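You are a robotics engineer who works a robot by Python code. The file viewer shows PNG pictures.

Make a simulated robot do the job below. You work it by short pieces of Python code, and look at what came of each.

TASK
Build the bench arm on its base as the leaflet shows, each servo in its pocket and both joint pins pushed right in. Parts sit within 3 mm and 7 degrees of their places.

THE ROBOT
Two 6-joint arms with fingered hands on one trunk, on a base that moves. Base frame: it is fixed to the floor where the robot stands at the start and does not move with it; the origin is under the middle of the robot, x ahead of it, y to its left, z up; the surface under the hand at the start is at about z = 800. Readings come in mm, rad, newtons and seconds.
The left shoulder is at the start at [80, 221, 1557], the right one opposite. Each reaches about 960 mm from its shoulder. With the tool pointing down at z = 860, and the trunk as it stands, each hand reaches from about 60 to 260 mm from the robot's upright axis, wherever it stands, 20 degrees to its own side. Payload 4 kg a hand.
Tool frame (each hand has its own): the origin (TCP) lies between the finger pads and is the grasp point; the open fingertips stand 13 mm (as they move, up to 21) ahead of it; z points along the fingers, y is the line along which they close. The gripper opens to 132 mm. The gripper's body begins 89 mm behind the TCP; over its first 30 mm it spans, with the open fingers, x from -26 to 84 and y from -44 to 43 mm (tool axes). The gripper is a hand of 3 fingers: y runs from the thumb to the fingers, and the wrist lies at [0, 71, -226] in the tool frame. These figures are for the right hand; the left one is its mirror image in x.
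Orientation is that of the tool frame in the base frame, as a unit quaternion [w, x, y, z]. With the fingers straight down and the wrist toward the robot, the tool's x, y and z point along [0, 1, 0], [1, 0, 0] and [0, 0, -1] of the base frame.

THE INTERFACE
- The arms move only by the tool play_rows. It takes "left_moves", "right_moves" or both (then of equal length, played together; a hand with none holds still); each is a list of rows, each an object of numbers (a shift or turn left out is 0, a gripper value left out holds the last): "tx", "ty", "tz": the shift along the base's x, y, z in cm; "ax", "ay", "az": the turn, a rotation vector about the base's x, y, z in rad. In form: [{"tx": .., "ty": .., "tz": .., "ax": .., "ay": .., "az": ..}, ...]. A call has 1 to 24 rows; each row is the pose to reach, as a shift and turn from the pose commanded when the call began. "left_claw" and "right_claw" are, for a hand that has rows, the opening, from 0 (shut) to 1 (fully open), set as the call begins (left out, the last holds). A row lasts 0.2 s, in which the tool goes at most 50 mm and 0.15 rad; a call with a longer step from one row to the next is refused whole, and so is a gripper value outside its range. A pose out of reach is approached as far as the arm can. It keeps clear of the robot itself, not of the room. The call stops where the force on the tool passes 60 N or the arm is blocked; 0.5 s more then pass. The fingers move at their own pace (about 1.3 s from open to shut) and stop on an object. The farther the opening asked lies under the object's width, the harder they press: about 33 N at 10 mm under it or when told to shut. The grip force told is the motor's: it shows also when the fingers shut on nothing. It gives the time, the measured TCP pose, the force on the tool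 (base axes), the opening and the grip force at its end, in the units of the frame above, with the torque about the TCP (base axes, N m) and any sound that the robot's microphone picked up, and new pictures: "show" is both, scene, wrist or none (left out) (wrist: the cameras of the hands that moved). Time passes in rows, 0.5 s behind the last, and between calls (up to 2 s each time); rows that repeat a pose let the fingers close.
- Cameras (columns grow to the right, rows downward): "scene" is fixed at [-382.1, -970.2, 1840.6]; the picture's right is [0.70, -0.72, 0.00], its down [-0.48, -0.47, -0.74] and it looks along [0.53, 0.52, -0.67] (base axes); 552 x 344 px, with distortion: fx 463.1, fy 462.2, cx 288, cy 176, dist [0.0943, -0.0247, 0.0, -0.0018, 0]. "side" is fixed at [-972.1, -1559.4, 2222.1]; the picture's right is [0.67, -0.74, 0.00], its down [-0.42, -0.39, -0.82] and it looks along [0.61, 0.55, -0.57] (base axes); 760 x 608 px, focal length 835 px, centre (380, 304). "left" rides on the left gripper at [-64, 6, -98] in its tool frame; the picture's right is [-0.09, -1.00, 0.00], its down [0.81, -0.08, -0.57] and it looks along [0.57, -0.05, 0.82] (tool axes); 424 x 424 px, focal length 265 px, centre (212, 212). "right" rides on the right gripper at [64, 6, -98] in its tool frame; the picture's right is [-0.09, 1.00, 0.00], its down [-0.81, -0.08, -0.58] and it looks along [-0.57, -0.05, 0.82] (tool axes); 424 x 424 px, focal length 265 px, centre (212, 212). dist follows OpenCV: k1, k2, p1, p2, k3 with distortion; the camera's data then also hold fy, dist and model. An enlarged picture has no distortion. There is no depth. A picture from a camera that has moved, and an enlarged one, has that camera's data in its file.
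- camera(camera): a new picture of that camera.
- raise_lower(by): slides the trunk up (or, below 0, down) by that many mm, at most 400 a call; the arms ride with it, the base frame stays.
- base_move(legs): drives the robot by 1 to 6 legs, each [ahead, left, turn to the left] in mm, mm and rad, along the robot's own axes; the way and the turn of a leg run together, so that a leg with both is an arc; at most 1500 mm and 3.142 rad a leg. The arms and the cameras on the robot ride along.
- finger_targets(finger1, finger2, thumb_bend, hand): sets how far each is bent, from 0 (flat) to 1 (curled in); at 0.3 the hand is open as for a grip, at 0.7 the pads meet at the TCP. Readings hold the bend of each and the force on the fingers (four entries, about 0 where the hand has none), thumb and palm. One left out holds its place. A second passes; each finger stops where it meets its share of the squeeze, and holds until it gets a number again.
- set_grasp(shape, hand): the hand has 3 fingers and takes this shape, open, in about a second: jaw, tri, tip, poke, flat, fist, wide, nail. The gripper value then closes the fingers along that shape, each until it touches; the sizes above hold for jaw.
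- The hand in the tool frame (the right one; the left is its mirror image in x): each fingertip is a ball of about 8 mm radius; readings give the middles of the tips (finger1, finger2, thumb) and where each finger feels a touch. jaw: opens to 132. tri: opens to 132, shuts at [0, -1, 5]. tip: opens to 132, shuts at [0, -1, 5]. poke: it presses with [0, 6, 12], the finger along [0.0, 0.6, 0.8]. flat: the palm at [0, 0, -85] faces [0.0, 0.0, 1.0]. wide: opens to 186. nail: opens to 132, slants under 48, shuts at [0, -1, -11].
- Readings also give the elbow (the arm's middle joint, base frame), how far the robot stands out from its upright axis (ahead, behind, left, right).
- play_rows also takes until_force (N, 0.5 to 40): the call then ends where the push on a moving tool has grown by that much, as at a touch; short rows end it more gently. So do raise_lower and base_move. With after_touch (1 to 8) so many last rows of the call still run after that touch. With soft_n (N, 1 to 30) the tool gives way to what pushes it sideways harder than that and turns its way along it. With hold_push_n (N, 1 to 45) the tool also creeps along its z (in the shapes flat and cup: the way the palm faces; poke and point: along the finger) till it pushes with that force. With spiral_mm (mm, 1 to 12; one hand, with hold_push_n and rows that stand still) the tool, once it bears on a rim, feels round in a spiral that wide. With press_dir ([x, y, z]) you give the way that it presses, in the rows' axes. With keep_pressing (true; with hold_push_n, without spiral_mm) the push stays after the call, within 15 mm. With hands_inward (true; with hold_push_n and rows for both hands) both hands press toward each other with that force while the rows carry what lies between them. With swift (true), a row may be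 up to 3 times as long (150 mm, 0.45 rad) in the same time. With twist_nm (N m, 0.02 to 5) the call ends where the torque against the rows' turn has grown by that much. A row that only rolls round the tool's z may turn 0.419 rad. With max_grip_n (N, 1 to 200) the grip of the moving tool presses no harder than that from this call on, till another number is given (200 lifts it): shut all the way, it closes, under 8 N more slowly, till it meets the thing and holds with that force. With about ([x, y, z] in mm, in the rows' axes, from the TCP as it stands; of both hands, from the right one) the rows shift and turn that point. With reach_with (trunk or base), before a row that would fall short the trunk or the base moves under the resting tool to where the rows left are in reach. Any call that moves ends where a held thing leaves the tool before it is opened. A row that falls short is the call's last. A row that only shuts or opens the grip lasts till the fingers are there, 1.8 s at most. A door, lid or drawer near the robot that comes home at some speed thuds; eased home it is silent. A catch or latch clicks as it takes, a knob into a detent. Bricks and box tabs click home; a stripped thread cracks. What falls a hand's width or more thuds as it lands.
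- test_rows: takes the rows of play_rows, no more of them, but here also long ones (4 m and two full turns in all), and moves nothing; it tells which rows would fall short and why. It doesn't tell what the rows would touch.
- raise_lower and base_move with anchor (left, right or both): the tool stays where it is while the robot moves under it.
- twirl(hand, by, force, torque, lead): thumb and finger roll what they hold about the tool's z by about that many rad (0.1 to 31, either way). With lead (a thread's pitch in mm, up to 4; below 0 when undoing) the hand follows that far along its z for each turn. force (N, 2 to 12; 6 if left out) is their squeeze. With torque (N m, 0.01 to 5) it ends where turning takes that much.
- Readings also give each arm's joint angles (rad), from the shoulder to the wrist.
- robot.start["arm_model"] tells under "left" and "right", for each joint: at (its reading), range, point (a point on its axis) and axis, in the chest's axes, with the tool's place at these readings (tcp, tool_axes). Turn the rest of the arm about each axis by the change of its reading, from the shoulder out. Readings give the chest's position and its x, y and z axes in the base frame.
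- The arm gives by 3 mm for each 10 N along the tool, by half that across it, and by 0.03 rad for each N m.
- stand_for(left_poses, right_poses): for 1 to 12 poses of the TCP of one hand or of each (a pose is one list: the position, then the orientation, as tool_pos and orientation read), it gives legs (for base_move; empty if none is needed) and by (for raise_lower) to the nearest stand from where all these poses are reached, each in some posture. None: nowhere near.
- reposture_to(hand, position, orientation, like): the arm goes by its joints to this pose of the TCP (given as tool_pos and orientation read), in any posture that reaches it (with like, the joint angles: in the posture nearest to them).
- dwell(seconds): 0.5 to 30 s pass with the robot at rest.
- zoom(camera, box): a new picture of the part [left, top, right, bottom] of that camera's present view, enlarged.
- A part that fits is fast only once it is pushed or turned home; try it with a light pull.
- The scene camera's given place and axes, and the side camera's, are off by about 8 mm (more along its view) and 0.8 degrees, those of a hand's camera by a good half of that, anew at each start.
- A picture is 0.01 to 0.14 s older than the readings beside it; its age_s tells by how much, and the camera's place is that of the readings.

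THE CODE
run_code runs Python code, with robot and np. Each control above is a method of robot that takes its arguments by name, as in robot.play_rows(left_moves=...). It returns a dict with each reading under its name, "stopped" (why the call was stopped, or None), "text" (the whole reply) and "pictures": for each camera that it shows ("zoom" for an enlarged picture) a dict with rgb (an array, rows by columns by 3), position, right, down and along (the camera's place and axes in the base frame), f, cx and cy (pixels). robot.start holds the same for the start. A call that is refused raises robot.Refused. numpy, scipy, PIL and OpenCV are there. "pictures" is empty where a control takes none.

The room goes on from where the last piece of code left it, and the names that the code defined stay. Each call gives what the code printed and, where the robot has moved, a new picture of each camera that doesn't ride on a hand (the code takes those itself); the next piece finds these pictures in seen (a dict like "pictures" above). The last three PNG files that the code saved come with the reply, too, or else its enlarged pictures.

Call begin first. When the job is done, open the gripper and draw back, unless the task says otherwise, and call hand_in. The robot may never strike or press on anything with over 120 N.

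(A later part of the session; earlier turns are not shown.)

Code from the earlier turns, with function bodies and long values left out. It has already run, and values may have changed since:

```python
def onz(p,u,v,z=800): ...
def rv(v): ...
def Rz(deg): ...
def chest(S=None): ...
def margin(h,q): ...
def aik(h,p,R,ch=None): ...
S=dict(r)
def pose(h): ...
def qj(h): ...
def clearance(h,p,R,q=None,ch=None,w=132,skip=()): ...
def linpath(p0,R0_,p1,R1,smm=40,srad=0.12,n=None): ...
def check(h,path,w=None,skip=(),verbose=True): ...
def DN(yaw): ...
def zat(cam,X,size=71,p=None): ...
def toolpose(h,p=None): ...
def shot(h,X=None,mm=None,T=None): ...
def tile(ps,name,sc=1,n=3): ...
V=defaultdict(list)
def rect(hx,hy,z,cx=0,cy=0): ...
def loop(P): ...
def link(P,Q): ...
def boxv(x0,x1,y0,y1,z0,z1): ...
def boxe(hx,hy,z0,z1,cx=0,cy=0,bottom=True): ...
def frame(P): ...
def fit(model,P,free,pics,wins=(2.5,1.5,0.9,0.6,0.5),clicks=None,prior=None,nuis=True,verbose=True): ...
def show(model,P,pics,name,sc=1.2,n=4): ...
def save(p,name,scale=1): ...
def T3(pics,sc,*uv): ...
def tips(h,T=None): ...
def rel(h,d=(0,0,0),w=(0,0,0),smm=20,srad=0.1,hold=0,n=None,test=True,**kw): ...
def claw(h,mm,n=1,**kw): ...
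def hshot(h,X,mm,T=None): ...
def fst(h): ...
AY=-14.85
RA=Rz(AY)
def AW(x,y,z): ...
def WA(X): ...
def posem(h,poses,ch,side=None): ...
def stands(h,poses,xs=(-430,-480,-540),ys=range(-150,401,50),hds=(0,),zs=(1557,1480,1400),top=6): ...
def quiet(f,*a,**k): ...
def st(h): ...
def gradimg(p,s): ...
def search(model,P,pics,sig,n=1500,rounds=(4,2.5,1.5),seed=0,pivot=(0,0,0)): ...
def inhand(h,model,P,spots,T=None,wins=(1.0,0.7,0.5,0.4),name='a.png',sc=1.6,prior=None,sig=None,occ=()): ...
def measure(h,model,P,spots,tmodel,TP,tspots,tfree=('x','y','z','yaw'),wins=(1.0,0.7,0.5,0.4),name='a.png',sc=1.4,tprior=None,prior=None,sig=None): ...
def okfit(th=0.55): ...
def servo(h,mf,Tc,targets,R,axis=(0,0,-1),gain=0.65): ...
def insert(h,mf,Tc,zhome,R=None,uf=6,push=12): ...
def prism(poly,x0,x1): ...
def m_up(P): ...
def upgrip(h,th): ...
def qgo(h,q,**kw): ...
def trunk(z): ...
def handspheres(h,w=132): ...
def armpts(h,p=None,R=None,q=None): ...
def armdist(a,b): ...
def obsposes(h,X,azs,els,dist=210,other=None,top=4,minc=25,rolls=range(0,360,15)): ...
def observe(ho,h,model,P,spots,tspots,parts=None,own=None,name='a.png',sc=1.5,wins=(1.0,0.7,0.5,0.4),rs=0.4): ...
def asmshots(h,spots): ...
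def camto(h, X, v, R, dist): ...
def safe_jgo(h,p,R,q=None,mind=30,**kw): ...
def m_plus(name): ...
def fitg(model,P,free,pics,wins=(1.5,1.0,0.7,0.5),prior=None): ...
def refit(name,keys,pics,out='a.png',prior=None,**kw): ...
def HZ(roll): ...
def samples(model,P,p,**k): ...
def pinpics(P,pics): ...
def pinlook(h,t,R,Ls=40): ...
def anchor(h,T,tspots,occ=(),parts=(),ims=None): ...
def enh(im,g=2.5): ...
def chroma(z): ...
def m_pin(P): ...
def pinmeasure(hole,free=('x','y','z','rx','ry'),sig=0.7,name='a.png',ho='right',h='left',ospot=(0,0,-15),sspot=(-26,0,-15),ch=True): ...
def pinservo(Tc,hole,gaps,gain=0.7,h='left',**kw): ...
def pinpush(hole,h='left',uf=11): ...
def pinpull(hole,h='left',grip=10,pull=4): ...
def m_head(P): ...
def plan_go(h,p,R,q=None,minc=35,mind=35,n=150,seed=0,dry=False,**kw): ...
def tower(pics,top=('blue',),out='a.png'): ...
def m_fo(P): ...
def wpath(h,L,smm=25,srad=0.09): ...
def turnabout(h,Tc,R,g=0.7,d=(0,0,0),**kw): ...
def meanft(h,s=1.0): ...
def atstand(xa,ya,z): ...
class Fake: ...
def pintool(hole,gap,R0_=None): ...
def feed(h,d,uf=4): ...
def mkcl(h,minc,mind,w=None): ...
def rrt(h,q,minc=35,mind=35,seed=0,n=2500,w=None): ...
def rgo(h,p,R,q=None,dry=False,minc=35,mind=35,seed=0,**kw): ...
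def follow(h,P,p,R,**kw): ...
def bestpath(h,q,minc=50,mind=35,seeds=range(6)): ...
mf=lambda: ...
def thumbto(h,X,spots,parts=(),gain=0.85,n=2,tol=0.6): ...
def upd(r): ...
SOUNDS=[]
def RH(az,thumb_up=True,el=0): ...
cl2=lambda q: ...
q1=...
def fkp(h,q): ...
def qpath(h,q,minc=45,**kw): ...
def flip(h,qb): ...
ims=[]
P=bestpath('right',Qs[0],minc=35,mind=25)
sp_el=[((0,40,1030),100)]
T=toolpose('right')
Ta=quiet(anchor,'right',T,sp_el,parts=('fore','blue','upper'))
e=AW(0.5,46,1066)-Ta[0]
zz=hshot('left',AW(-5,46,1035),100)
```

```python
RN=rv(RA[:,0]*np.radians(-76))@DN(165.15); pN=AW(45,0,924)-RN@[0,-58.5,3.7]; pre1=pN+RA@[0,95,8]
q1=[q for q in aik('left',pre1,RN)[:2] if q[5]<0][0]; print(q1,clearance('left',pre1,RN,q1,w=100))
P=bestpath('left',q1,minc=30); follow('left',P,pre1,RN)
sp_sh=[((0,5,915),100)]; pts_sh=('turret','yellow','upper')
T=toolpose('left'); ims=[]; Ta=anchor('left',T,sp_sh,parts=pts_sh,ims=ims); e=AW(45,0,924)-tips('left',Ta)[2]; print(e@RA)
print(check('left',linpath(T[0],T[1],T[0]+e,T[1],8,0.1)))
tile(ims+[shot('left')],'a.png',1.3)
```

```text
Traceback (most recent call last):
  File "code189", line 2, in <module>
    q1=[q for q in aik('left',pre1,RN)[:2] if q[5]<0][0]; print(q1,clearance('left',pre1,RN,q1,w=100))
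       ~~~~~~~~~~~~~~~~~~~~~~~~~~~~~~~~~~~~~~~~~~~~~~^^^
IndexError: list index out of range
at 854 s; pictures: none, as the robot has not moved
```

```python
qpath('right',[-0.3,0.25,0,1.8,-0.3,-1.5,-2.4],minc=35); st('right')
trunk(1480); st('left')
q1=[q for q in aik('left',pre1,RN)[:2] if q[5]<0][0]; print(q1,clearance('left',pre1,RN,q1,w=100))
P=bestpath('left',q1,minc=30); follow('left',P,pre1,RN)
sp_sh=[((0,5,915),100)]; pts_sh=('turret','yellow','upper')
T=toolpose('left'); ims=[]; Ta=anchor('left',T,sp_sh,parts=pts_sh,ims=ims); e=AW(45,0,924)-tips('left',Ta)[2]; print(e@RA)
print(check('left',linpath(T[0],T[1],T[0]+e,T[1],8,0.1)))
tile(ims+[shot('left')],'a.png',1.3)
```

```text
via [-0.69  0.63  0.    1.41 -0.35 -1.52 -2.38] [  40.  -58. 1143.]
  via [-0.3   0.25  0.    1.8  -0.3  -1.5  -2.4 ] [  32. -301. 1072.]
path n 4 margin 0.50 jump 0.10 qend [-0.69  0.64  0.    1.4  -0.35 -1.51 -2.38] {'table': 305, 'leaf': 249, 'asm': 48, 'pins': 446, 'wall': 289, 'palm': 285, 'fing2': 496}
path n 8 margin 0.50 jump 0.06 qend [-0.3   0.26  0.    1.79 -0.3  -1.49 -2.4 ] {'table': 255, 'leaf': 207, 'asm': 56, 'pins': 542, 'wall': 278, 'palm': 346, 'fing2': 331}
right pos [ 315.6 -551.5 1071.7] A [  34.87 -301.14 1071.7 ] yaw 139.4 z [0.038, 0.175, -0.984] F_A [-0.12 -0.34  0.2 ] T [0.0, 0.02, 0.03] w 27.8 gf 0.0 q [-0.3   0.25  0.    1.81 -0.31 -1.5  -2.4 ]
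chest [-212.7, -327.6, 1480.4]
left pos [ 331.7  -87.8 1036.9] A [ -68.41  151.2  1036.9 ] yaw 165.3 z [0.307, -0.429, -0.85] F_A [ 0.44 -0.09  0.  ] T [-0.01, -0.02, 0.01] w 100.7 gf 0.1 q [ 0.79 -0.13  0.    2.09  1.   -1.29  2.47]
[ 0.72  0.42  0.    0.75  1.4  -1.49  2.59] {'table': 71.19798357002014, 'leaf': 180.64616870325003, 'asm': 46.502752984722555, 'pins': 104.75718389105586, 'wall': 336.1169462098178, 'palm': 51.72219821675098, 'fing2': 537.7027011896993}
  via [ 0.72  0.42  0.    0.75  1.4  -1.49  2.59] [-12.  98. 933.]
path n 10 margin 0.41 jump 0.15 qend [ 0.72  0.42  0.    0.75  1.4  -1.49  2.59] {'table': 71, 'leaf': 180, 'asm': 46, 'pins': 104, 'wall': 335, 'palm': 51, 'fing2': 537}
x=-0.31±0.03 y=-0.32±0.21 z=1.10±0.04 yaw=0.11±0.08 | inl ['339/475'] | nuis max 0.0
[  0.45 -94.27  -4.64]
path n 12 margin 0.31 jump 0.03 qend [ 0.55  0.21  0.    1.04  1.45 -1.35  2.69] {'table': 64, 'leaf': 173, 'asm': 8, 'pins': 108, 'wall': 337, 'palm': 28, 'fing2': 455}
(np.float64(0.30768747286474696), np.float64(0.029890077446963148), {'table': 64.8031697142925, 'leaf': 173.80421482750822, 'asm': 8.296915986124667, 'pins': 108.92204040316031, 'wall': 337.87675856977654, 'palm': 28.969817652648636, 'fing2': 455.2980192980373})
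at 862 s; pictures: scene, side, a.png
```

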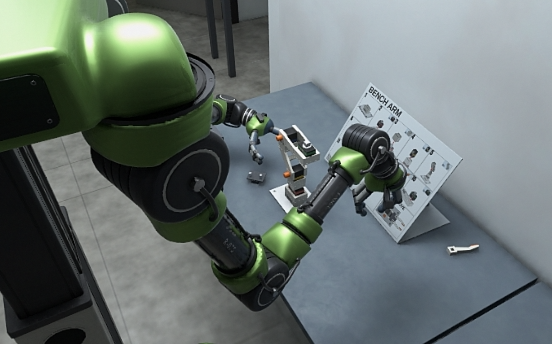

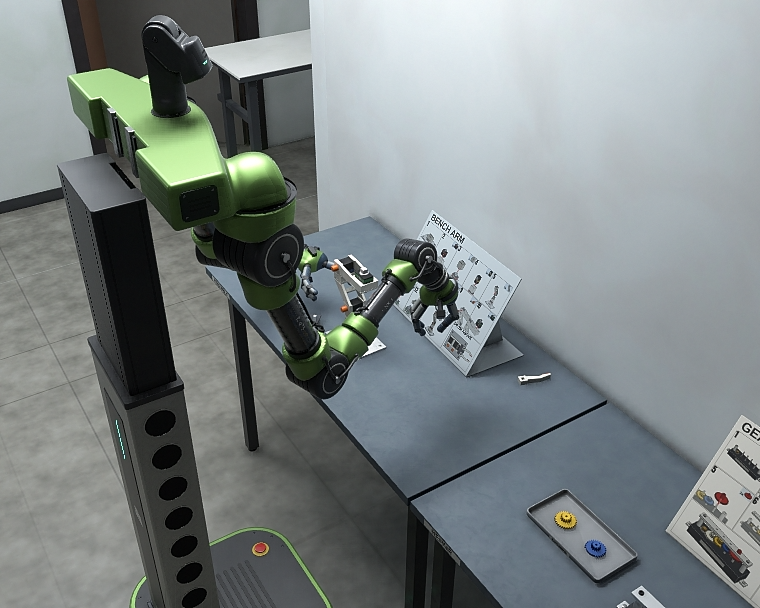

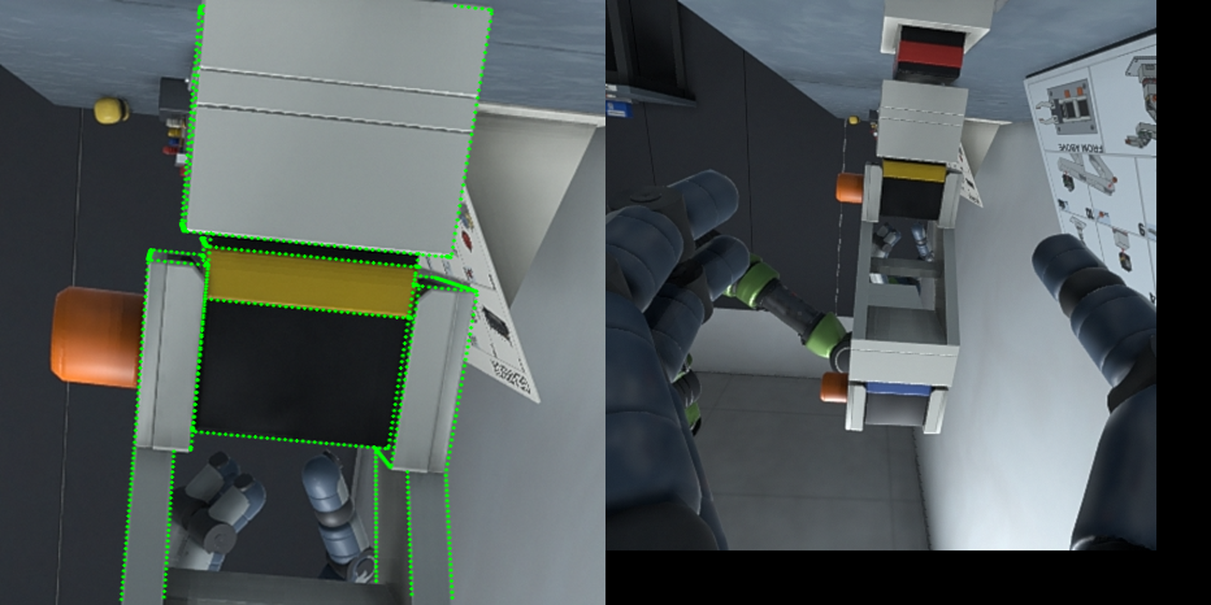

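```python
r=rel('left',e,smm=5,until_force=3,hold=2); st('left'); assert not r['stopped']
T=toolpose('left'); Ta=quiet(anchor,'left',T,sp_sh,parts=pts_sh); e=AW(39.5,0.1,924)-tips('left',Ta)[2]; print(e@RA); rel('left',e*0.9,smm=2,hold=2,until_force=2); ZT=[]
for k in range(7):
    F,_=meanft('left',0.6); T=toolpose('left'); Ta=quiet(anchor,'left',T,sp_sh,parts=pts_sh); print(k,WA(tips('left',Ta))[2],S['left_finger forces'][4])
    ZT.append(hshot('left',AW(-28,0,924),36))
    if S['left_finger forces'][4]>2: break
    rel('left',RA@[-1.0,0,0],hold=1)
tile(ZT,'a.png',1,4)
```

```text
left pos [ 345.5 -243.8  928.7] A [-15.09   3.95 928.7 ] yaw 165.4 z [-0.245, -0.939, -0.239] F_A [-0.46  0.19  0.6 ] T [0.01, -0.01, 0.0] w 100.7 gf 0.2 q [ 0.56  0.2   0.    1.07  1.44 -1.36  2.71]
[-5.09 -0.31 -1.66]
  meanF_A [ 0.18  0.23 -0.53] T_A [0.019, 0.046, 0.01]
0 [ 40.69  -0.14 923.71] 0.0
  meanF_A [0.2  0.17 0.2 ] T_A [-0.012, 0.007, -0.01]
1 [ 38.92   0.04 923.74] 0.1
  meanF_A [-0.15 -0.17  0.38] T_A [0.003, -0.01, 0.02]
2 [ 38.03  -0.51 923.8 ] 0.0
  meanF_A [-0.23  0.01 -0.05] T_A [-0.012, 0.007, -0.02]
3 [ 36.9   -0.73 924.01] 0.1
  meanF_A [ 0.33 -0.17  0.03] T_A [-0.003, 0.01, 0.02]
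4 [ 36.53  -0.36 924.08] 0.1
  meanF_A [ 0.18  0.03 -0.07] T_A [-0.012, -0.034, 0.0]
5 [ 35.64  -0.84 924.16] 0.1
  meanF_A [0.1  0.11 0.03] T_A [0.0, 0.0, 0.02]
6 [ 35.03  -0.24 923.6 ] 0.1
at 877 s; pictures: scene, side, a.png
```

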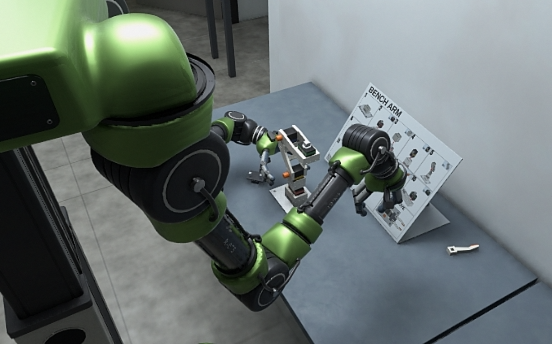

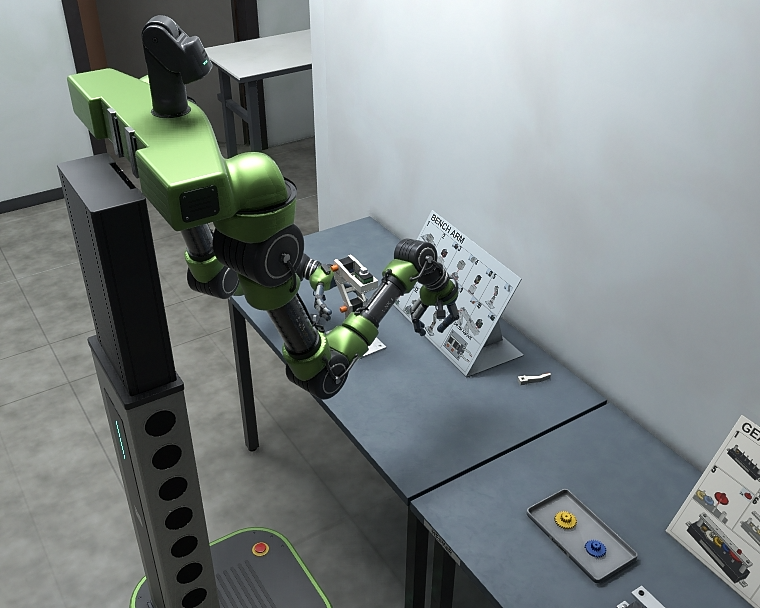

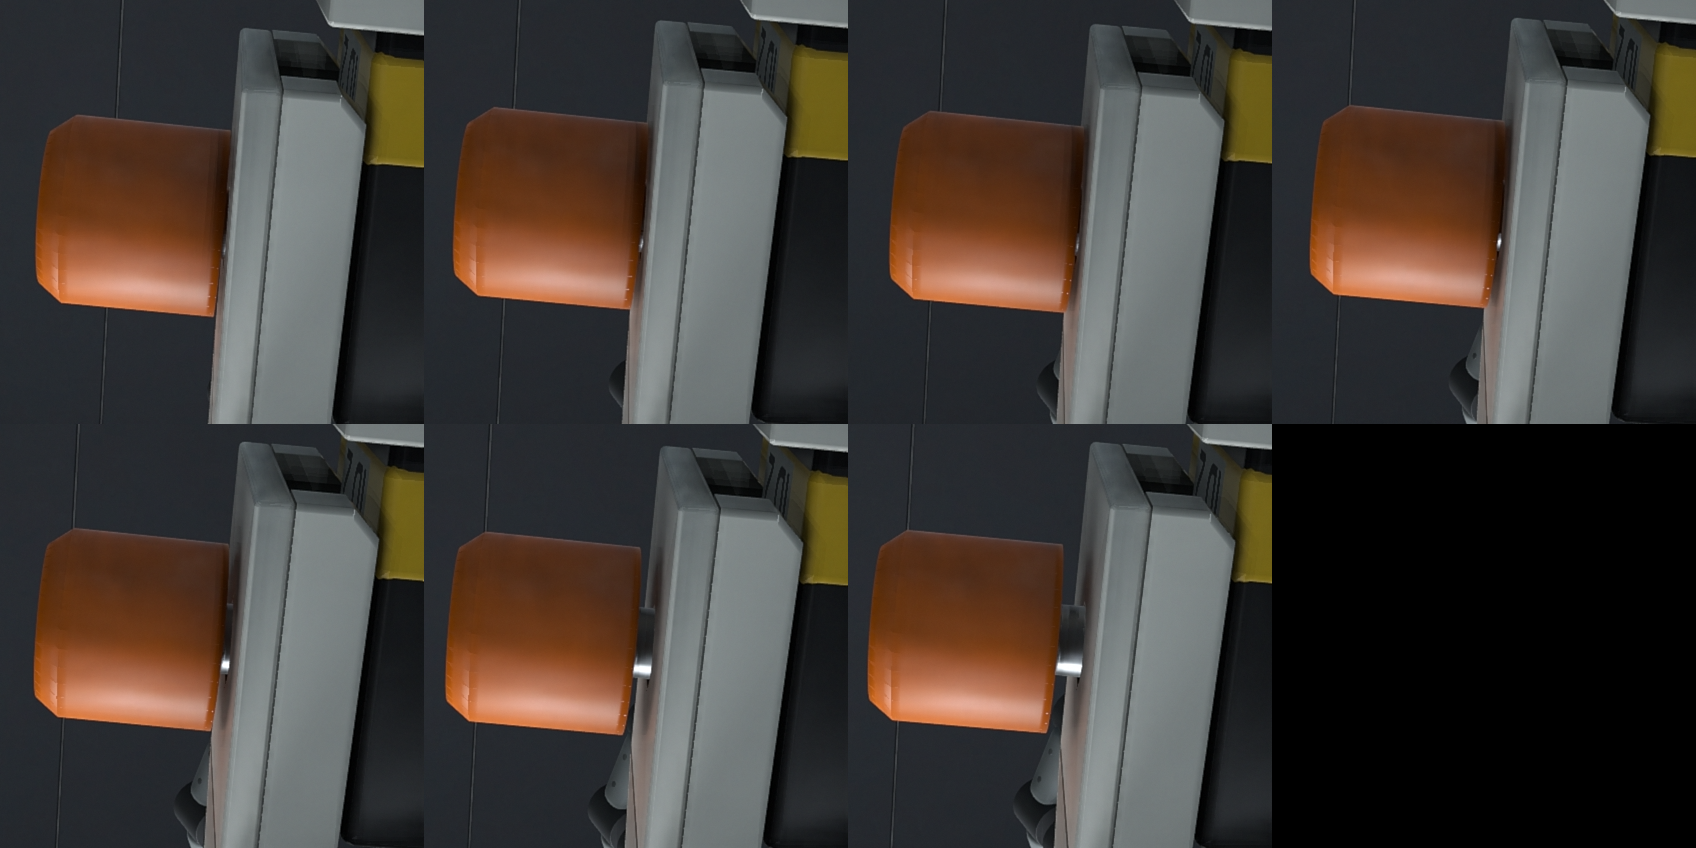

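```python
rel('left',RA@[24,0,0],smm=4,until_force=3,hold=1)
T=toolpose('left'); Ta=quiet(anchor,'left',T,sp_sh,parts=pts_sh); tp_=WA(tips('left',Ta)); print(tp_); e=np.array([0,0.1,924])-tp_[:2].mean(0); e[0]=0; print(e)
rel('left',RA@e*0.8,hold=2)
r=rel('left',RA@[16,0,0],smm=0.8,until_force=5); st('left'); fst('left'); print(S['left_touch'])
z1=hshot('left',AW(-35,0,924),60)
rel('left',RA@[-28,0,0],smm=3,hold=2); z2=hshot('left',AW(-28,0,924),36)
tile([z1,z2,ZT[0]],'a.png',1.4)
```

```text
[[-60.5    1.24 911.84]
 [-59.39  -5.2  935.28]
 [ 57.1   -0.01 923.4 ]]
[0.   2.08 0.44]
left pos [ 374.5 -249.9  925.6] A [ 14.51   5.48 925.6 ] yaw 165.4 z [-0.245, -0.939, -0.239] F_A [-1.76  0.78  0.  ] T [0.0, 0.01, -0.02] w 101.3 gf 0.0 q [ 0.53  0.29  0.    0.94  1.46 -1.32  2.67]
  fingers [1.7, 0.7, 0.0, 0.1, 0.0, 0.1] [[-11.7, 60.0, 5.2], [12.3, 58.9, 4.6], [-0.7, -59.0, 4.1]] w 101.3 gf 0.0 F [-1.5, 1.2, 0.0]
[[-6.8, 54.3, 5.6], [5.9, 54.6, 4.7], None]
at 886 s; pictures: scene, side, a.png
```

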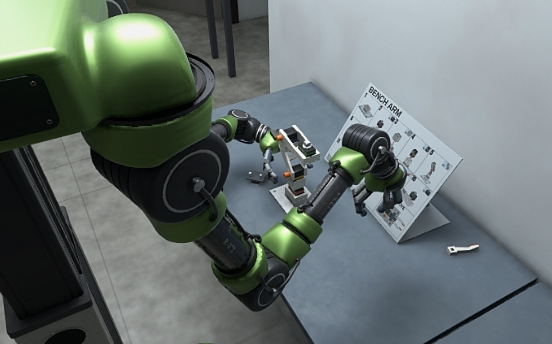

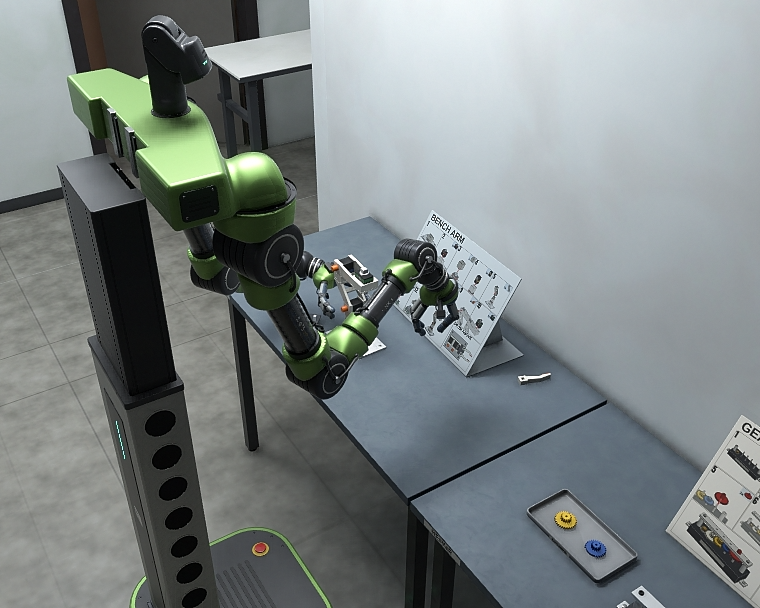

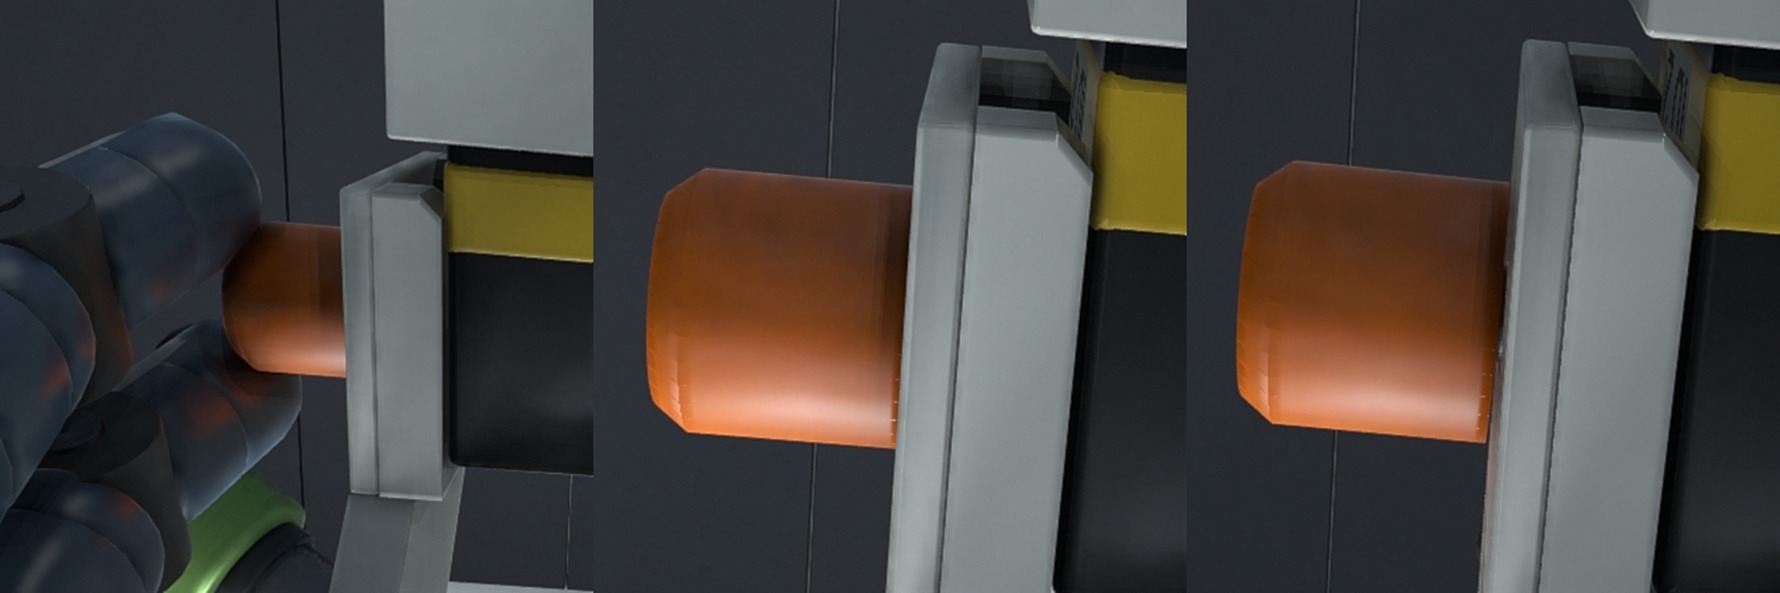

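```python
T=toolpose('left'); Ta=quiet(anchor,'left',T,sp_sh,parts=pts_sh); print(WA(tips('left',Ta)))
rel('left',RA@[0,100,10],smm=8,until_force=4); st('left')
tile(V['palm'],'a.png',1.1,4); tile(V['fing1']+V['fing2'],'b.png',1.1,4)
for v in V['palm']: print(WA(v['position']))
```

```text
[[-71.01   3.06 912.38]
 [-71.9   -2.01 936.47]
 [ 44.99   2.24 923.97]]
left pos [ 372.5 -145.9  936.4] A [-14.08 105.5  936.4 ] yaw 165.4 z [-0.245, -0.939, -0.239] F_A [-0.3 -0.8  0.6] T [0.0, -0.02, -0.01] w 99.9 gf 0.0 q [ 0.73  0.41  0.    0.79  1.4  -1.51  2.61]
[-152.7   126.51 1025.69]
[ -87.88   74.2  1063.59]
[-168.87  103.36 1033.23]
[ -81.24  225.26 1024.29]
at 891 s; pictures: scene, side, a.png, b.png
```

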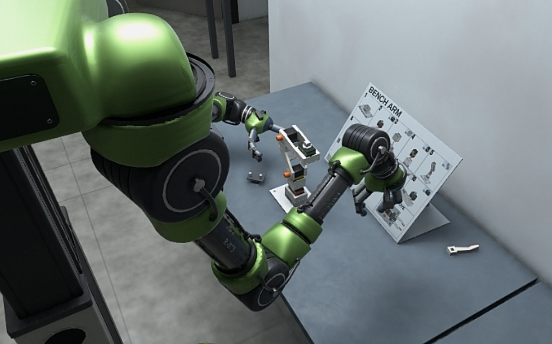

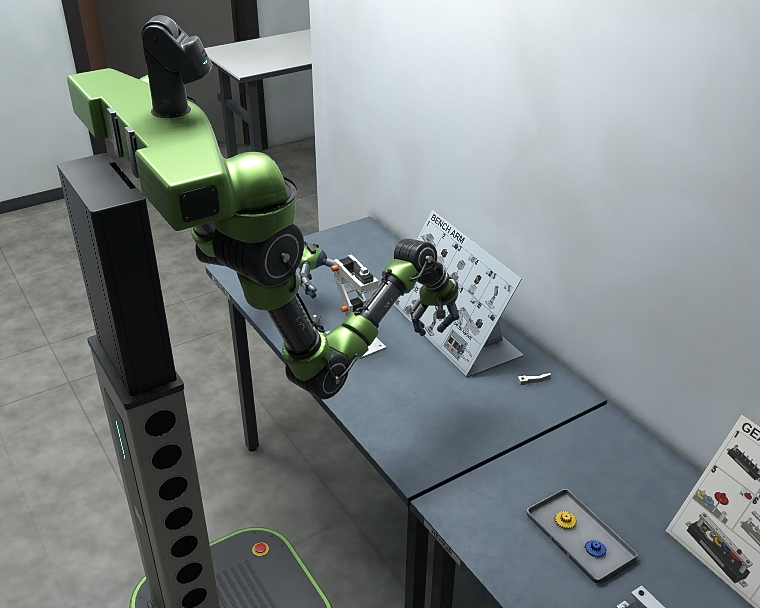

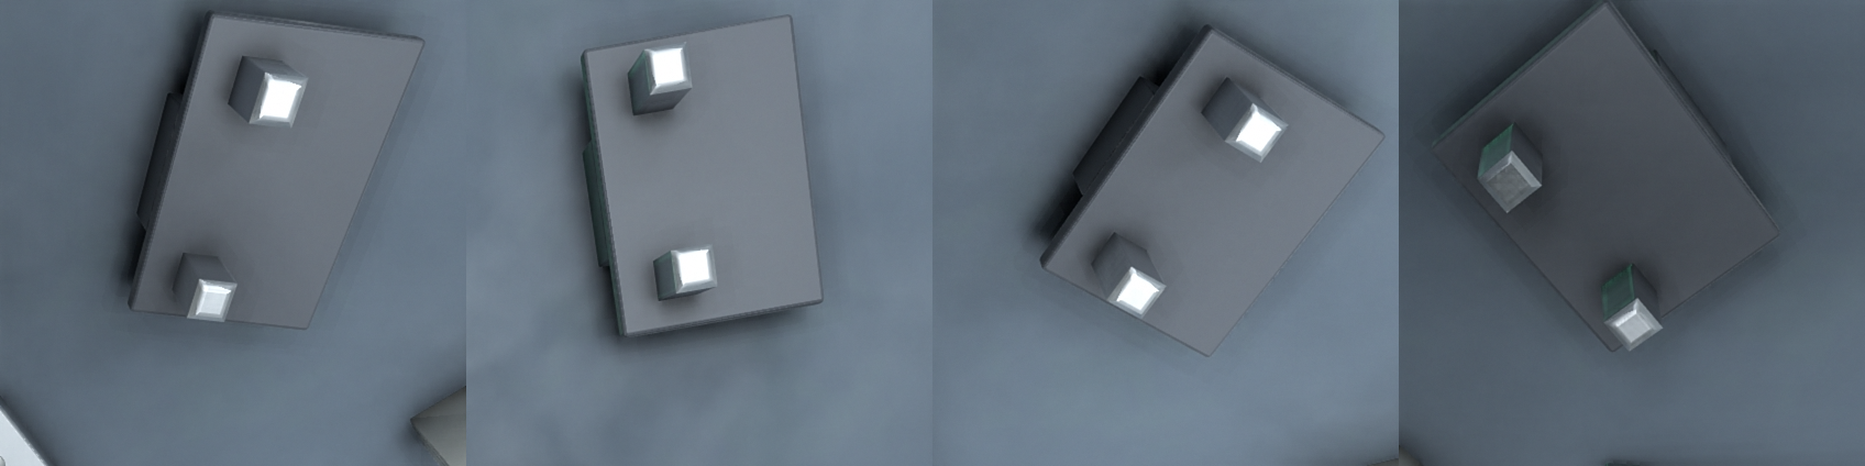

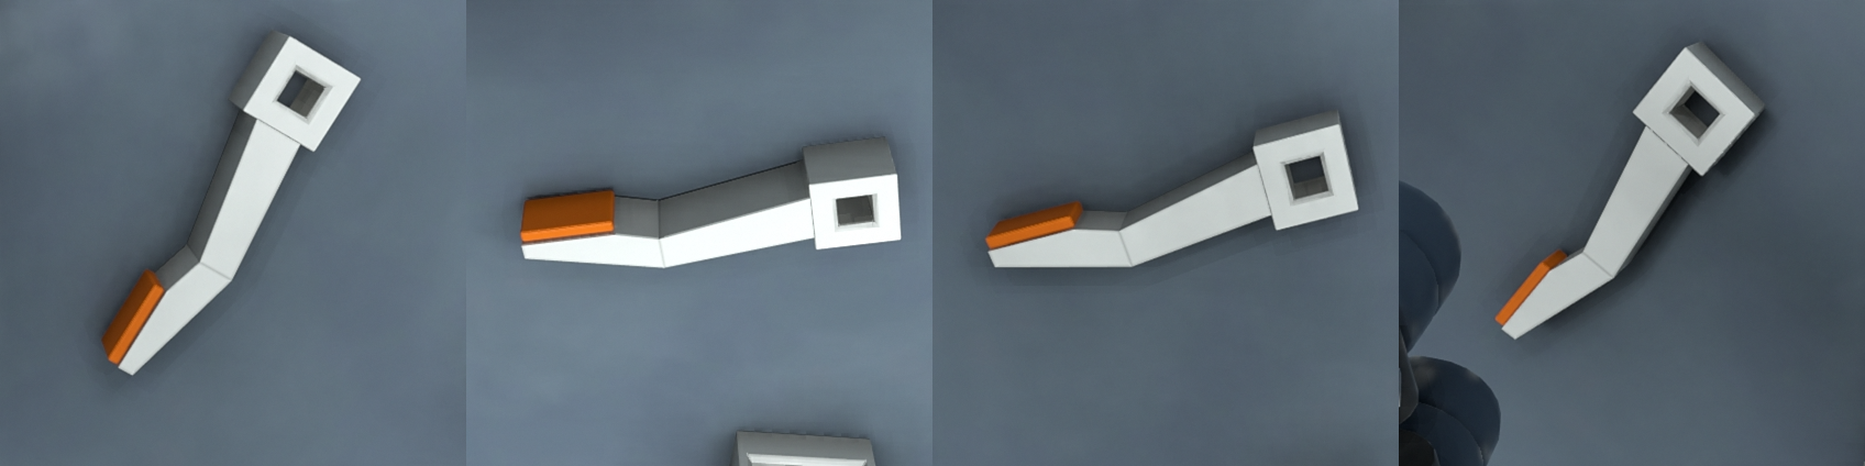

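```python
vp=V['palm']
for nm,uv in dict(A=[(213,15),(590,52),(1213,28)],B=[(425,41),(790,17),(1384,134)],C=[(308,328),(822,299),(1210,354)],D=[(134,308),(628,333),(1047,264)],P1=[(281,98),(668,69),(1259,133)],P2=[(211,300),(692,268),(1138,291)]).items():
    X,e=T3(vp,1.1,*uv); print(nm,WA(X),round(e,2))
for k,uv in enumerate([(1435,148),(1612,350),(1607,3),(1779,232)]): print(WA(onz(vp[3],(uv[0]-1399)/1.1,uv[1]/1.1,817)))
for h in('left','right'):
    print(h); ob=obsposes(h,AW(-58,138,810),azs=range(-150,181,30),els=(12,25),dist=200,top=8,minc=25)
```

```text
A [-96.8  152.89 815.56] 0.45
B [-68.31 181.22 816.41] 0.37
C [-30.14 142.38 817.28] 0.33
D [-58.56 114.15 816.2 ] 0.41
P1 [-82.48 153.95 833.22] 0.51
P2 [-57.74 128.18 833.64] 0.48
[-97.08 152.31 817.  ]
[-58.99 113.27 817.  ]
[-68.39 180.69 817.  ]
[-29.99 142.21 817.  ]
left
right
at 891 s; pictures: none, as the robot has not moved
```

```python
def m_pa(P):  # origin: socket axis, z=0 plate top; pegs toward -y
    hx=P['X']/2; y0=P['y0']; y1=y0-P['Y']; t=P['t']; b=0.25; s=P['s']/2; ph=P['ph']; c=P['c']; py=y1+P['pe']; px=P['px']
    cy=(y0+y1)/2; hy=P['Y']/2; a0,a1=rect(hx,hy,-t+b,0,cy),rect(hx-b,hy-b,0,0,cy); E=loop(a1)+loop(a0); O=[np.vstack([rect(hx-.1,hy-.1,-t+b,0,cy),a1])]
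    for sg in(-1,1):
        r0,r1,r2=rect(s,s,0,sg*px,py),rect(s,s,ph-c,sg*px,py),rect(s-c,s-c,ph,sg*px,py)
        E+=loop(r0)+loop(r1)+link(r0,r1)+loop(r2); O.append(np.vstack([r0,r1,r2]))
    if P.get('under'):
        k=P['k']/2; H=P['H']; fx=P['fx']/2; f0=y1+P['f0']; f1=y1+P['f1']
        E+=boxe(k,k,-H,-t)+boxe(fx,(f1-f0)/2,-P['Hf'],-t,0,(f0+f1)/2); O+=[boxv(-k,k,-k,k,-H,-t),boxv(-fx,fx,f0,f1,-P['Hf'],-t)]
    return E,O
c_=AW(-63.4,147.6,816.4); Ppa=dict(X=54.4,Y=40.2,y0=11,t=4,s=8,ph=17,c=1.2,pe=10.8,px=18,yaw=AY-45.2,rx=0,ry=0); o_=c_+Rz(Ppa['yaw'])@[0,Ppa['Y']/2-Ppa['y0'],0]; Ppa.update(x=o_[0],y=o_[1],z=o_[2])
Ppa=fit(m_pa,Ppa,['x','y','z','yaw','X','Y','s','ph','pe','px','c'],vp,wins=(1.2,.8,.5,.4)); show(m_pa,Ppa,vp,'a.png',1.1,4)
tP,RPm=frame(Ppa); gP=np.array([0,-9,2.5]); pkP=tP+RPm@gP; RpP=DN(Ppa['yaw']+180); plP=AW(0,-59,1077); print(WA(pkP))
for h in('left','right'):
    stands(h,[(pkP,RpP),(pkP+[0,0,60],RpP),(plP,DN(165.15)),(plP+[0,0,50],DN(165.15))],xs=(-450,-538),ys=range(-220,301,50),zs=(1570,1500),top=6)
```

```text
x=343.44±0.41 y=-88.00±0.28 z=817.62±0.90 yaw=-59.99±0.06 X=55.02±0.22 Y=41.21±0.17 s=7.88±0.05 ph=17.60±0.17 pe=11.62±0.07 px=17.84±0.08 c=0.98±0.06 | inl ['249/279', '200/284', '250/284', '235/276'] | nuis max 1.4
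[-63.38 147.66 820.12]
left [(-0.02, -450, 280, 0, 1570), (-0.04, -450, 280, 0, 1500), (-9.0, -450, 230, 0, 1570), (-9.0, -450, 230, 0, 1500), (-9.0, -450, 180, 0, 1570), (-9.0, -450, 180, 0, 1500)] | now -9.00
right [(0.24, -450, -20, 0, 1500), (0.2, -450, 30, 0, 1570), (0.15, -450, 30, 0, 1500), (0.1, -538, 30, 0, 1500), (0.08, -450, 80, 0, 1570), (0.04, -450, 80, 0, 1500)] | now -9.00
at 891 s; pictures: a.png
```

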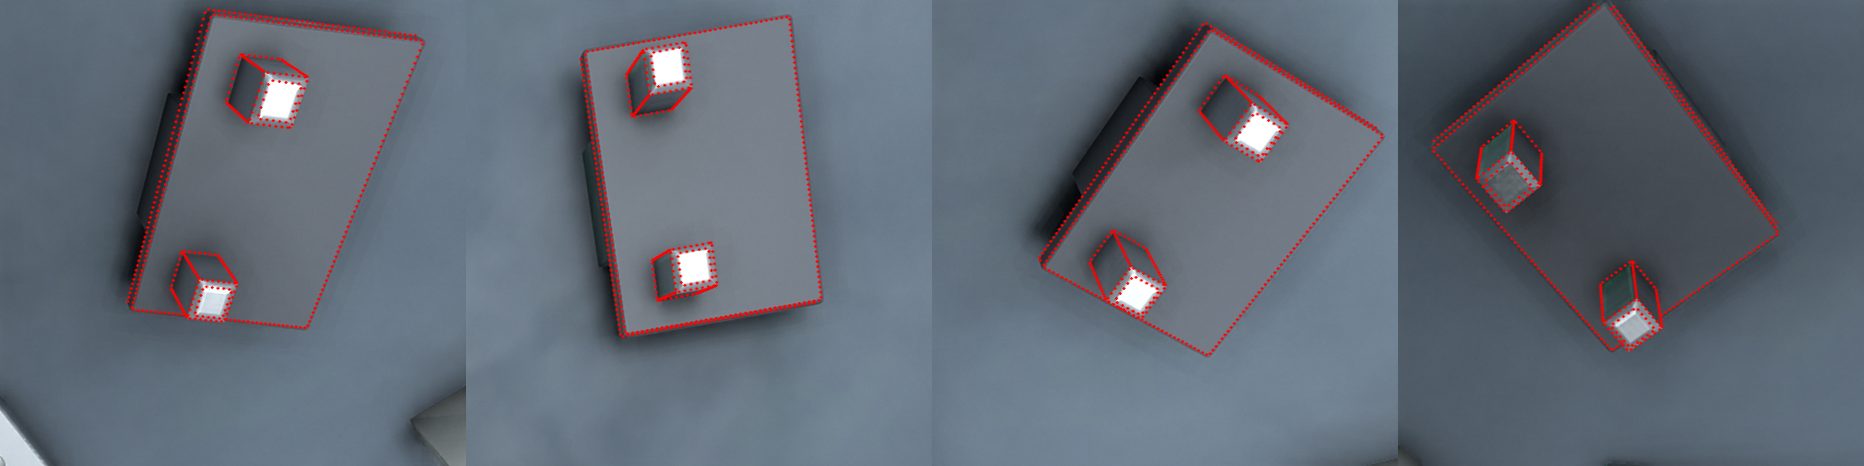

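```python
pkC1=AW(152,237,812); plC1=AW(23,-100,1087)
for xa,ya,z in[(-450,0,1540),(-450,80,1540),(-450,160,1540),(-520,0,1500),(-520,80,1500),(-520,-80,1500)]:
    ch=atstand(xa,ya,z); print('---',xa,ya,z)
    for h in('left','right'):
        print(h,*[ '%s %.2f %s'%(n,*(lambda r:(r[0],r[1][0].round(1) if r[1] else None))(posem(h,ps_,ch))) for n,ps_ in(('pk',[(pkP,RpP),(pkP+[0,0,60],RpP)]),('pl',[(plP,DN(165.15)),(plP+[0,0,50],DN(165.15))]),('c1',[(pkC1,DN(178)),(pkC1+[0,0,60],DN(178))]),('c1pl',[(plC1,DN(173))]))],sep='\n   ')
    print({k:int(v) for k,v in clearance('left',pkP,RpP,None,w=80).items()},{k:int(v) for k,v in clearance('right',pkP,RpP,None,w=80).items()})
```

```text
--- -450 0 1540
left
   pk 0.63 [-0.1 -0.3  0.   1.6  0.6 -0.8  2.1]
   pl 0.37 [-0.8  0.1  0.   1.9 -0.5 -1.5 -2.5]
   c1 0.19 [ 0.   0.3  0.   0.9 -0.3 -0.5 -2.7]
   c1pl 0.43 [-0.8  0.3  0.   1.8 -0.5 -1.6 -2.3]
right
   pk 0.27 [-1.   0.4  0.   0.7 -0.7 -1.4 -1.1]
   pl 0.24 [-0.5 -0.   0.   2.1 -0.3 -1.5 -2.7]
   c1 -9.00 None
   c1pl 0.03 [-0.3 -0.   0.   2.1 -0.1 -1.4 -3. ]
{'table': 7, 'leaf': 208, 'asm': 57, 'pins': 173, 'wall': 389, 'palm': -2, 'fing2': 572} {'table': 7, 'leaf': 208, 'asm': 57, 'pins': 173, 'wall': 408, 'palm': -2, 'fing2': 572}
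--- -450 80 1540
left
   pk 0.41 [-0.4 -0.2  0.   1.5  0.4 -0.7  2.5]
   pl 0.37 [-0.9  0.3  0.   1.7 -0.5 -1.5 -2.4]
   c1 0.38 [-0.2  0.3  0.   0.9 -0.5 -0.6 -2.4]
   c1pl 0.45 [-0.9  0.4  0.   1.5 -0.6 -1.6 -2.2]
right
   pk 0.42 [-0.9  0.2  0.   1.1 -0.7 -1.4 -1.3]
   pl 0.07 [-0.3 -0.1  0.   2.2 -0.2 -1.4 -2.9]
   c1 -9.00 None
   c1pl -0.11 [-0.1 -0.1  0.   2.2  0.  -1.4  3.1]
{'table': 7, 'leaf': 208, 'asm': 57, 'pins': 173, 'wall': 389, 'palm': -2, 'fing2': 572} {'table': 7, 'leaf': 208, 'asm': 57, 'pins': 173, 'wall': 408, 'palm': -2, 'fing2': 572}
--- -450 160 1540
left
   pk 0.09 [-0.6 -0.1  0.   1.5  0.2 -0.6  2.9]
   pl 0.41 [-1.   0.4  0.   1.5 -0.6 -1.5 -2.2]
   c1 0.29 [-0.3  0.4  0.   0.7 -0.6 -0.6 -2.2]
   c1pl 0.50 [-1.   0.6  0.   1.2 -0.6 -1.5 -2.1]
right
   pk 0.48 [-0.8  0.   0.   1.3 -0.7 -1.4 -1.4]
   pl -0.13 [-0.  -0.1  0.   2.2 -0.  -1.4 -3.1]
   c1 -9.00 None
   c1pl 0.10 [ 0.1 -0.1  0.   2.2  0.2 -1.4  2.9]
{'table': 7, 'leaf': 208, 'asm': 57, 'pins': 173, 'wall': 389, 'palm': -2, 'fing2': 572} {'table': 7, 'leaf': 208, 'asm': 57, 'pins': 173, 'wall': 408, 'palm': -2, 'fing2': 572}
--- -520 0 1500
left
   pk 0.68 [-0.1 -0.1  0.   1.6  0.5 -1.   2.2]
   pl 0.35 [-0.6  0.3  0.   1.8 -0.4 -1.5 -2.6]
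   c1 0.18 [ 0.   0.5  0.   0.7 -0.3 -0.5 -2.7]
   c1pl 0.45 [-0.7  0.4  0.   1.6 -0.5 -1.6 -2.4]
right
   pk 0.25 [-0.9  0.5  0.   0.7 -0.7 -1.4 -1.3]
   pl 0.16 [-0.4  0.2  0.   2.  -0.3 -1.5 -2.8]
   c1 -9.00 None
   c1pl -0.03 [-0.3  0.2  0.   2.  -0.1 -1.5 -3. ]
{'table': 7, 'leaf': 208, 'asm': 57, 'pins': 173, 'wall': 389, 'palm': -2, 'fing2': 572} {'table': 7, 'leaf': 208, 'asm': 57, 'pins': 173, 'wall': 408, 'palm': -2, 'fing2': 572}
--- -520 80 1500
left
   pk 0.44 [-0.3 -0.1  0.   1.5  0.4 -0.8  2.5]
   pl 0.39 [-0.8  0.4  0.   1.6 -0.5 -1.5 -2.5]
   c1 0.21 [-0.1  0.5  0.   0.7 -0.5 -0.6 -2.5]
   c1pl 0.48 [-0.8  0.6  0.   1.4 -0.6 -1.5 -2.3]
right
   pk 0.43 [-0.8  0.3  0.   1.1 -0.7 -1.4 -1.4]
   pl 0.02 [-0.2  0.1  0.   2.1 -0.1 -1.5 -3. ]
   c1 -9.00 None
   c1pl -0.09 [-0.1  0.2  0.   2.1  0.  -1.5  3.1]
{'table': 7, 'leaf': 208, 'asm': 57, 'pins': 173, 'wall': 389, 'palm': -2, 'fing2': 572} {'table': 7, 'leaf': 208, 'asm': 57, 'pins': 173, 'wall': 408, 'palm': -2, 'fing2': 572}
--- -520 -80 1500
left
   pk 0.77 [ 0.2 -0.1  0.   1.6  0.6 -1.1  2. ]
   pl 0.22 [-0.5  0.2  0.   2.  -0.3 -1.5 -2.7]
   c1 -0.04 [ 0.2  0.5  0.   0.7 -0.1 -0.5 -3. ]
   c1pl 0.44 [-0.6  0.3  0.   1.8 -0.4 -1.6 -2.6]
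right
   pk -9.00 None
   pl 0.29 [-0.6  0.3  0.   1.9 -0.4 -1.5 -2.7]
   c1 -9.00 None
   c1pl 0.12 [-0.5  0.3  0.   1.9 -0.2 -1.5 -2.9]
{'table': 7, 'leaf': 208, 'asm': 57, 'pins': 173, 'wall': 389, 'palm': -2, 'fing2': 572} {'table': 7, 'leaf': 208, 'asm': 57, 'pins': 173, 'wall': 408, 'palm': -2, 'fing2': 572}
at 891 s; pictures: none, as the robot has not moved
```

```python
Xc2=AW(305,-410,808); ob=obsposes('right',Xc2,azs=(-40,-20,0,20,40),els=(50,65),dist=280,top=14,minc=45)
tile([zat('side',Xc2,100),zat('scene',Xc2,92)],'a.png',1.2)
```

```text
az 20 el 50 roll 315 m 0.57 cl 85 arm 309 [-0.18  0.48  0.    1.02 -1.05 -0.81 -1.99] [ 205.5  -448.91  931.  ]
az 20 el 50 roll 330 m 0.49 cl 89 arm 309 [-0.16  0.57  0.    0.94 -0.92 -0.97 -1.91] [ 204.83 -448.3   930.64]
az 40 el 50 roll 105 m 0.46 cl 93 arm 311 [-0.03  0.49  0.    1.04 -0.6  -0.61 -2.45] [ 224.18 -480.36  930.72]
az 20 el 50 roll 300 m 0.48 cl 78 arm 310 [-0.18  0.39  0.    1.08 -1.19 -0.63 -2.04] [ 206.26 -449.3   931.48]
az 40 el 50 roll 120 m 0.47 cl 103 arm 311 [-0.03  0.6   0.    0.92 -0.58 -0.79 -2.29] [ 223.37 -479.87  930.46]
az 20 el 65 roll 300 m 0.39 cl 69 arm 307 [-0.2   0.62  0.    0.84 -0.99 -0.71 -2.41] [ 239.91 -437.18  954.86]
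az 20 el 50 roll 345 m 0.38 cl 77 arm 310 [-0.13  0.66  0.    0.83 -0.79 -1.1  -1.81] [ 204.27 -447.53  930.42]
az 0 el 50 roll 135 m 0.44 cl 71 arm 306 [-0.32  0.43  0.    0.89 -1.7  -0.74 -1.81] [ 200.22 -413.74  932.7 ]
az 0 el 50 roll 150 m 0.37 cl 72 arm 305 [-0.32  0.51  0.    0.82 -1.52 -0.9  -1.76] [ 199.49 -413.58  932.08]
az 20 el 65 roll 285 m 0.33 cl 71 arm 309 [-0.18  0.51  0.    0.99 -0.9  -0.52 -2.67] [ 240.81 -437.23  955.24]
az 0 el 50 roll 345 m 0.43 cl 69 arm 311 [ 0.19  0.51  0.    0.88  0.78 -1.41 -0.37] [ 201.81 -406.82  934.03]
az 40 el 65 roll 165 m 0.44 cl 73 arm 311 [ 0.08  0.41  0.    1.07 -1.97  0.59 -2.03] [ 255.28 -456.42  956.04]
az 0 el 50 roll 165 m 0.29 cl 72 arm 303 [-0.32  0.6   0.    0.74 -1.37 -1.04 -1.69] [ 198.8  -413.18  931.51]
az 0 el 50 roll 330 m 0.35 cl 73 arm 311 [ 0.17  0.6   0.    0.8   0.6  -1.49 -0.5 ] [ 201.13 -406.42  933.46]
at 891 s; pictures: a.png
```

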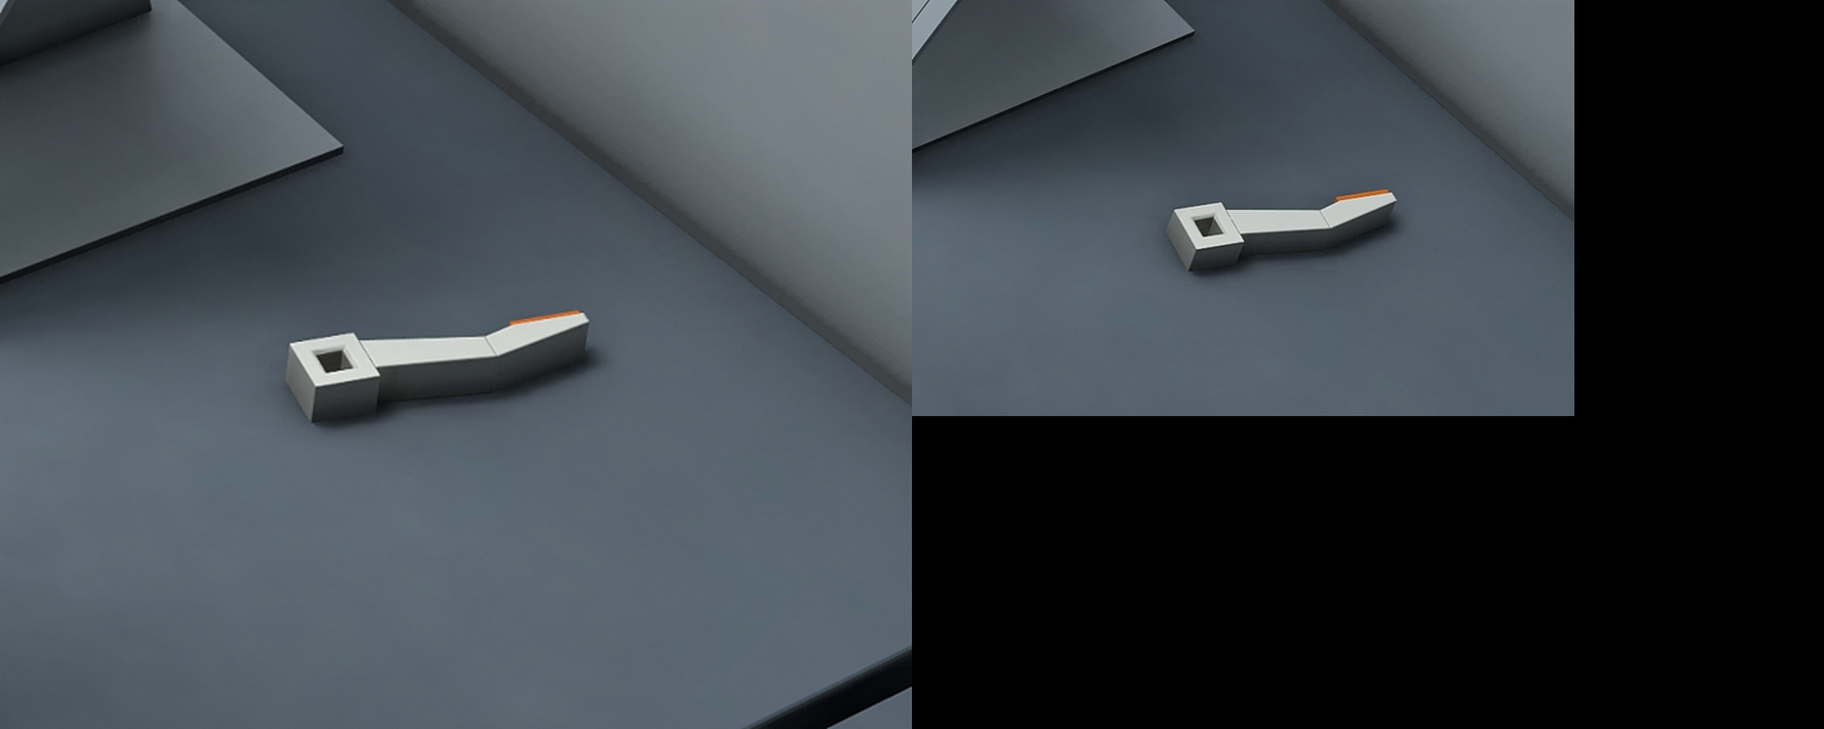

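```python
qpath('left',[0.9,0.0,0,2.1,0.7,-1.3,2.2],minc=40); qpath('right',[0.55,-0.3,0,2.25,-0.5,-1.3,-2.0],minc=40)
trunk(1545); st('left'); st('right')
# check the ride
for d in np.linspace(0,1,7):
    sh=RA@np.array([88*d,302*d,0]); c,Rc=chest()
    print([int(min(clearance(h,pose(h)[0]+sh,pose(h)[1],qj(h),(c+sh,Rc),w=100).values())) for h in('left','right')],end=' ')
```

```text
via [ 0.9  0.   0.   2.1  0.7 -1.3  2.2] [ -91.  309. 1061.]
path n 15 margin 0.43 jump 0.10 qend [ 0.89  0.    0.    2.09  0.7  -1.29  2.2 ] {'table': 81, 'leaf': 183, 'asm': 60, 'pins': 110, 'wall': 339, 'palm': 62, 'fing2': 554}
  via [ 0.55 -0.3   0.    2.25 -0.5  -1.3  -2.  ] [-169. -664.  996.]
path n 12 margin 0.32 jump 0.08 qend [ 0.54 -0.3   0.    2.24 -0.51 -1.3  -1.99] {'table': 172, 'leaf': 192, 'asm': 222, 'pins': 712, 'wall': 309, 'palm': 458, 'fing2': 279}
chest [-214.3, -326.9, 1538.8]
left pos [ 352.9   69.1 1121.5] A [ -88.13  308.29 1121.5 ] yaw 159.1 z [0.368, 0.097, -0.925] F_A [ 0.37  0.93 -0.4 ] T [-0.01, 0.01, 0.03] w 99.9 gf 0.1 q [ 0.9   0.01  0.    2.11  0.7  -1.31  2.21]
right pos [  25.8 -848.2 1058.3] A [-169.21 -662.2  1058.3 ] yaw 73.0 z [0.317, -0.147, -0.937] F_A [ 0.7  0.5 -0.7] T [-0.02, 0.0, 0.0] w 27.8 gf 0.0 q [ 0.56 -0.31  0.    2.27 -0.49 -1.3  -2.01]
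[244, 238] [226, 238] [215, 238] [214, 238] [220, 238] [238, 238] [264, 220]
at 901 s; pictures: scene, side
```

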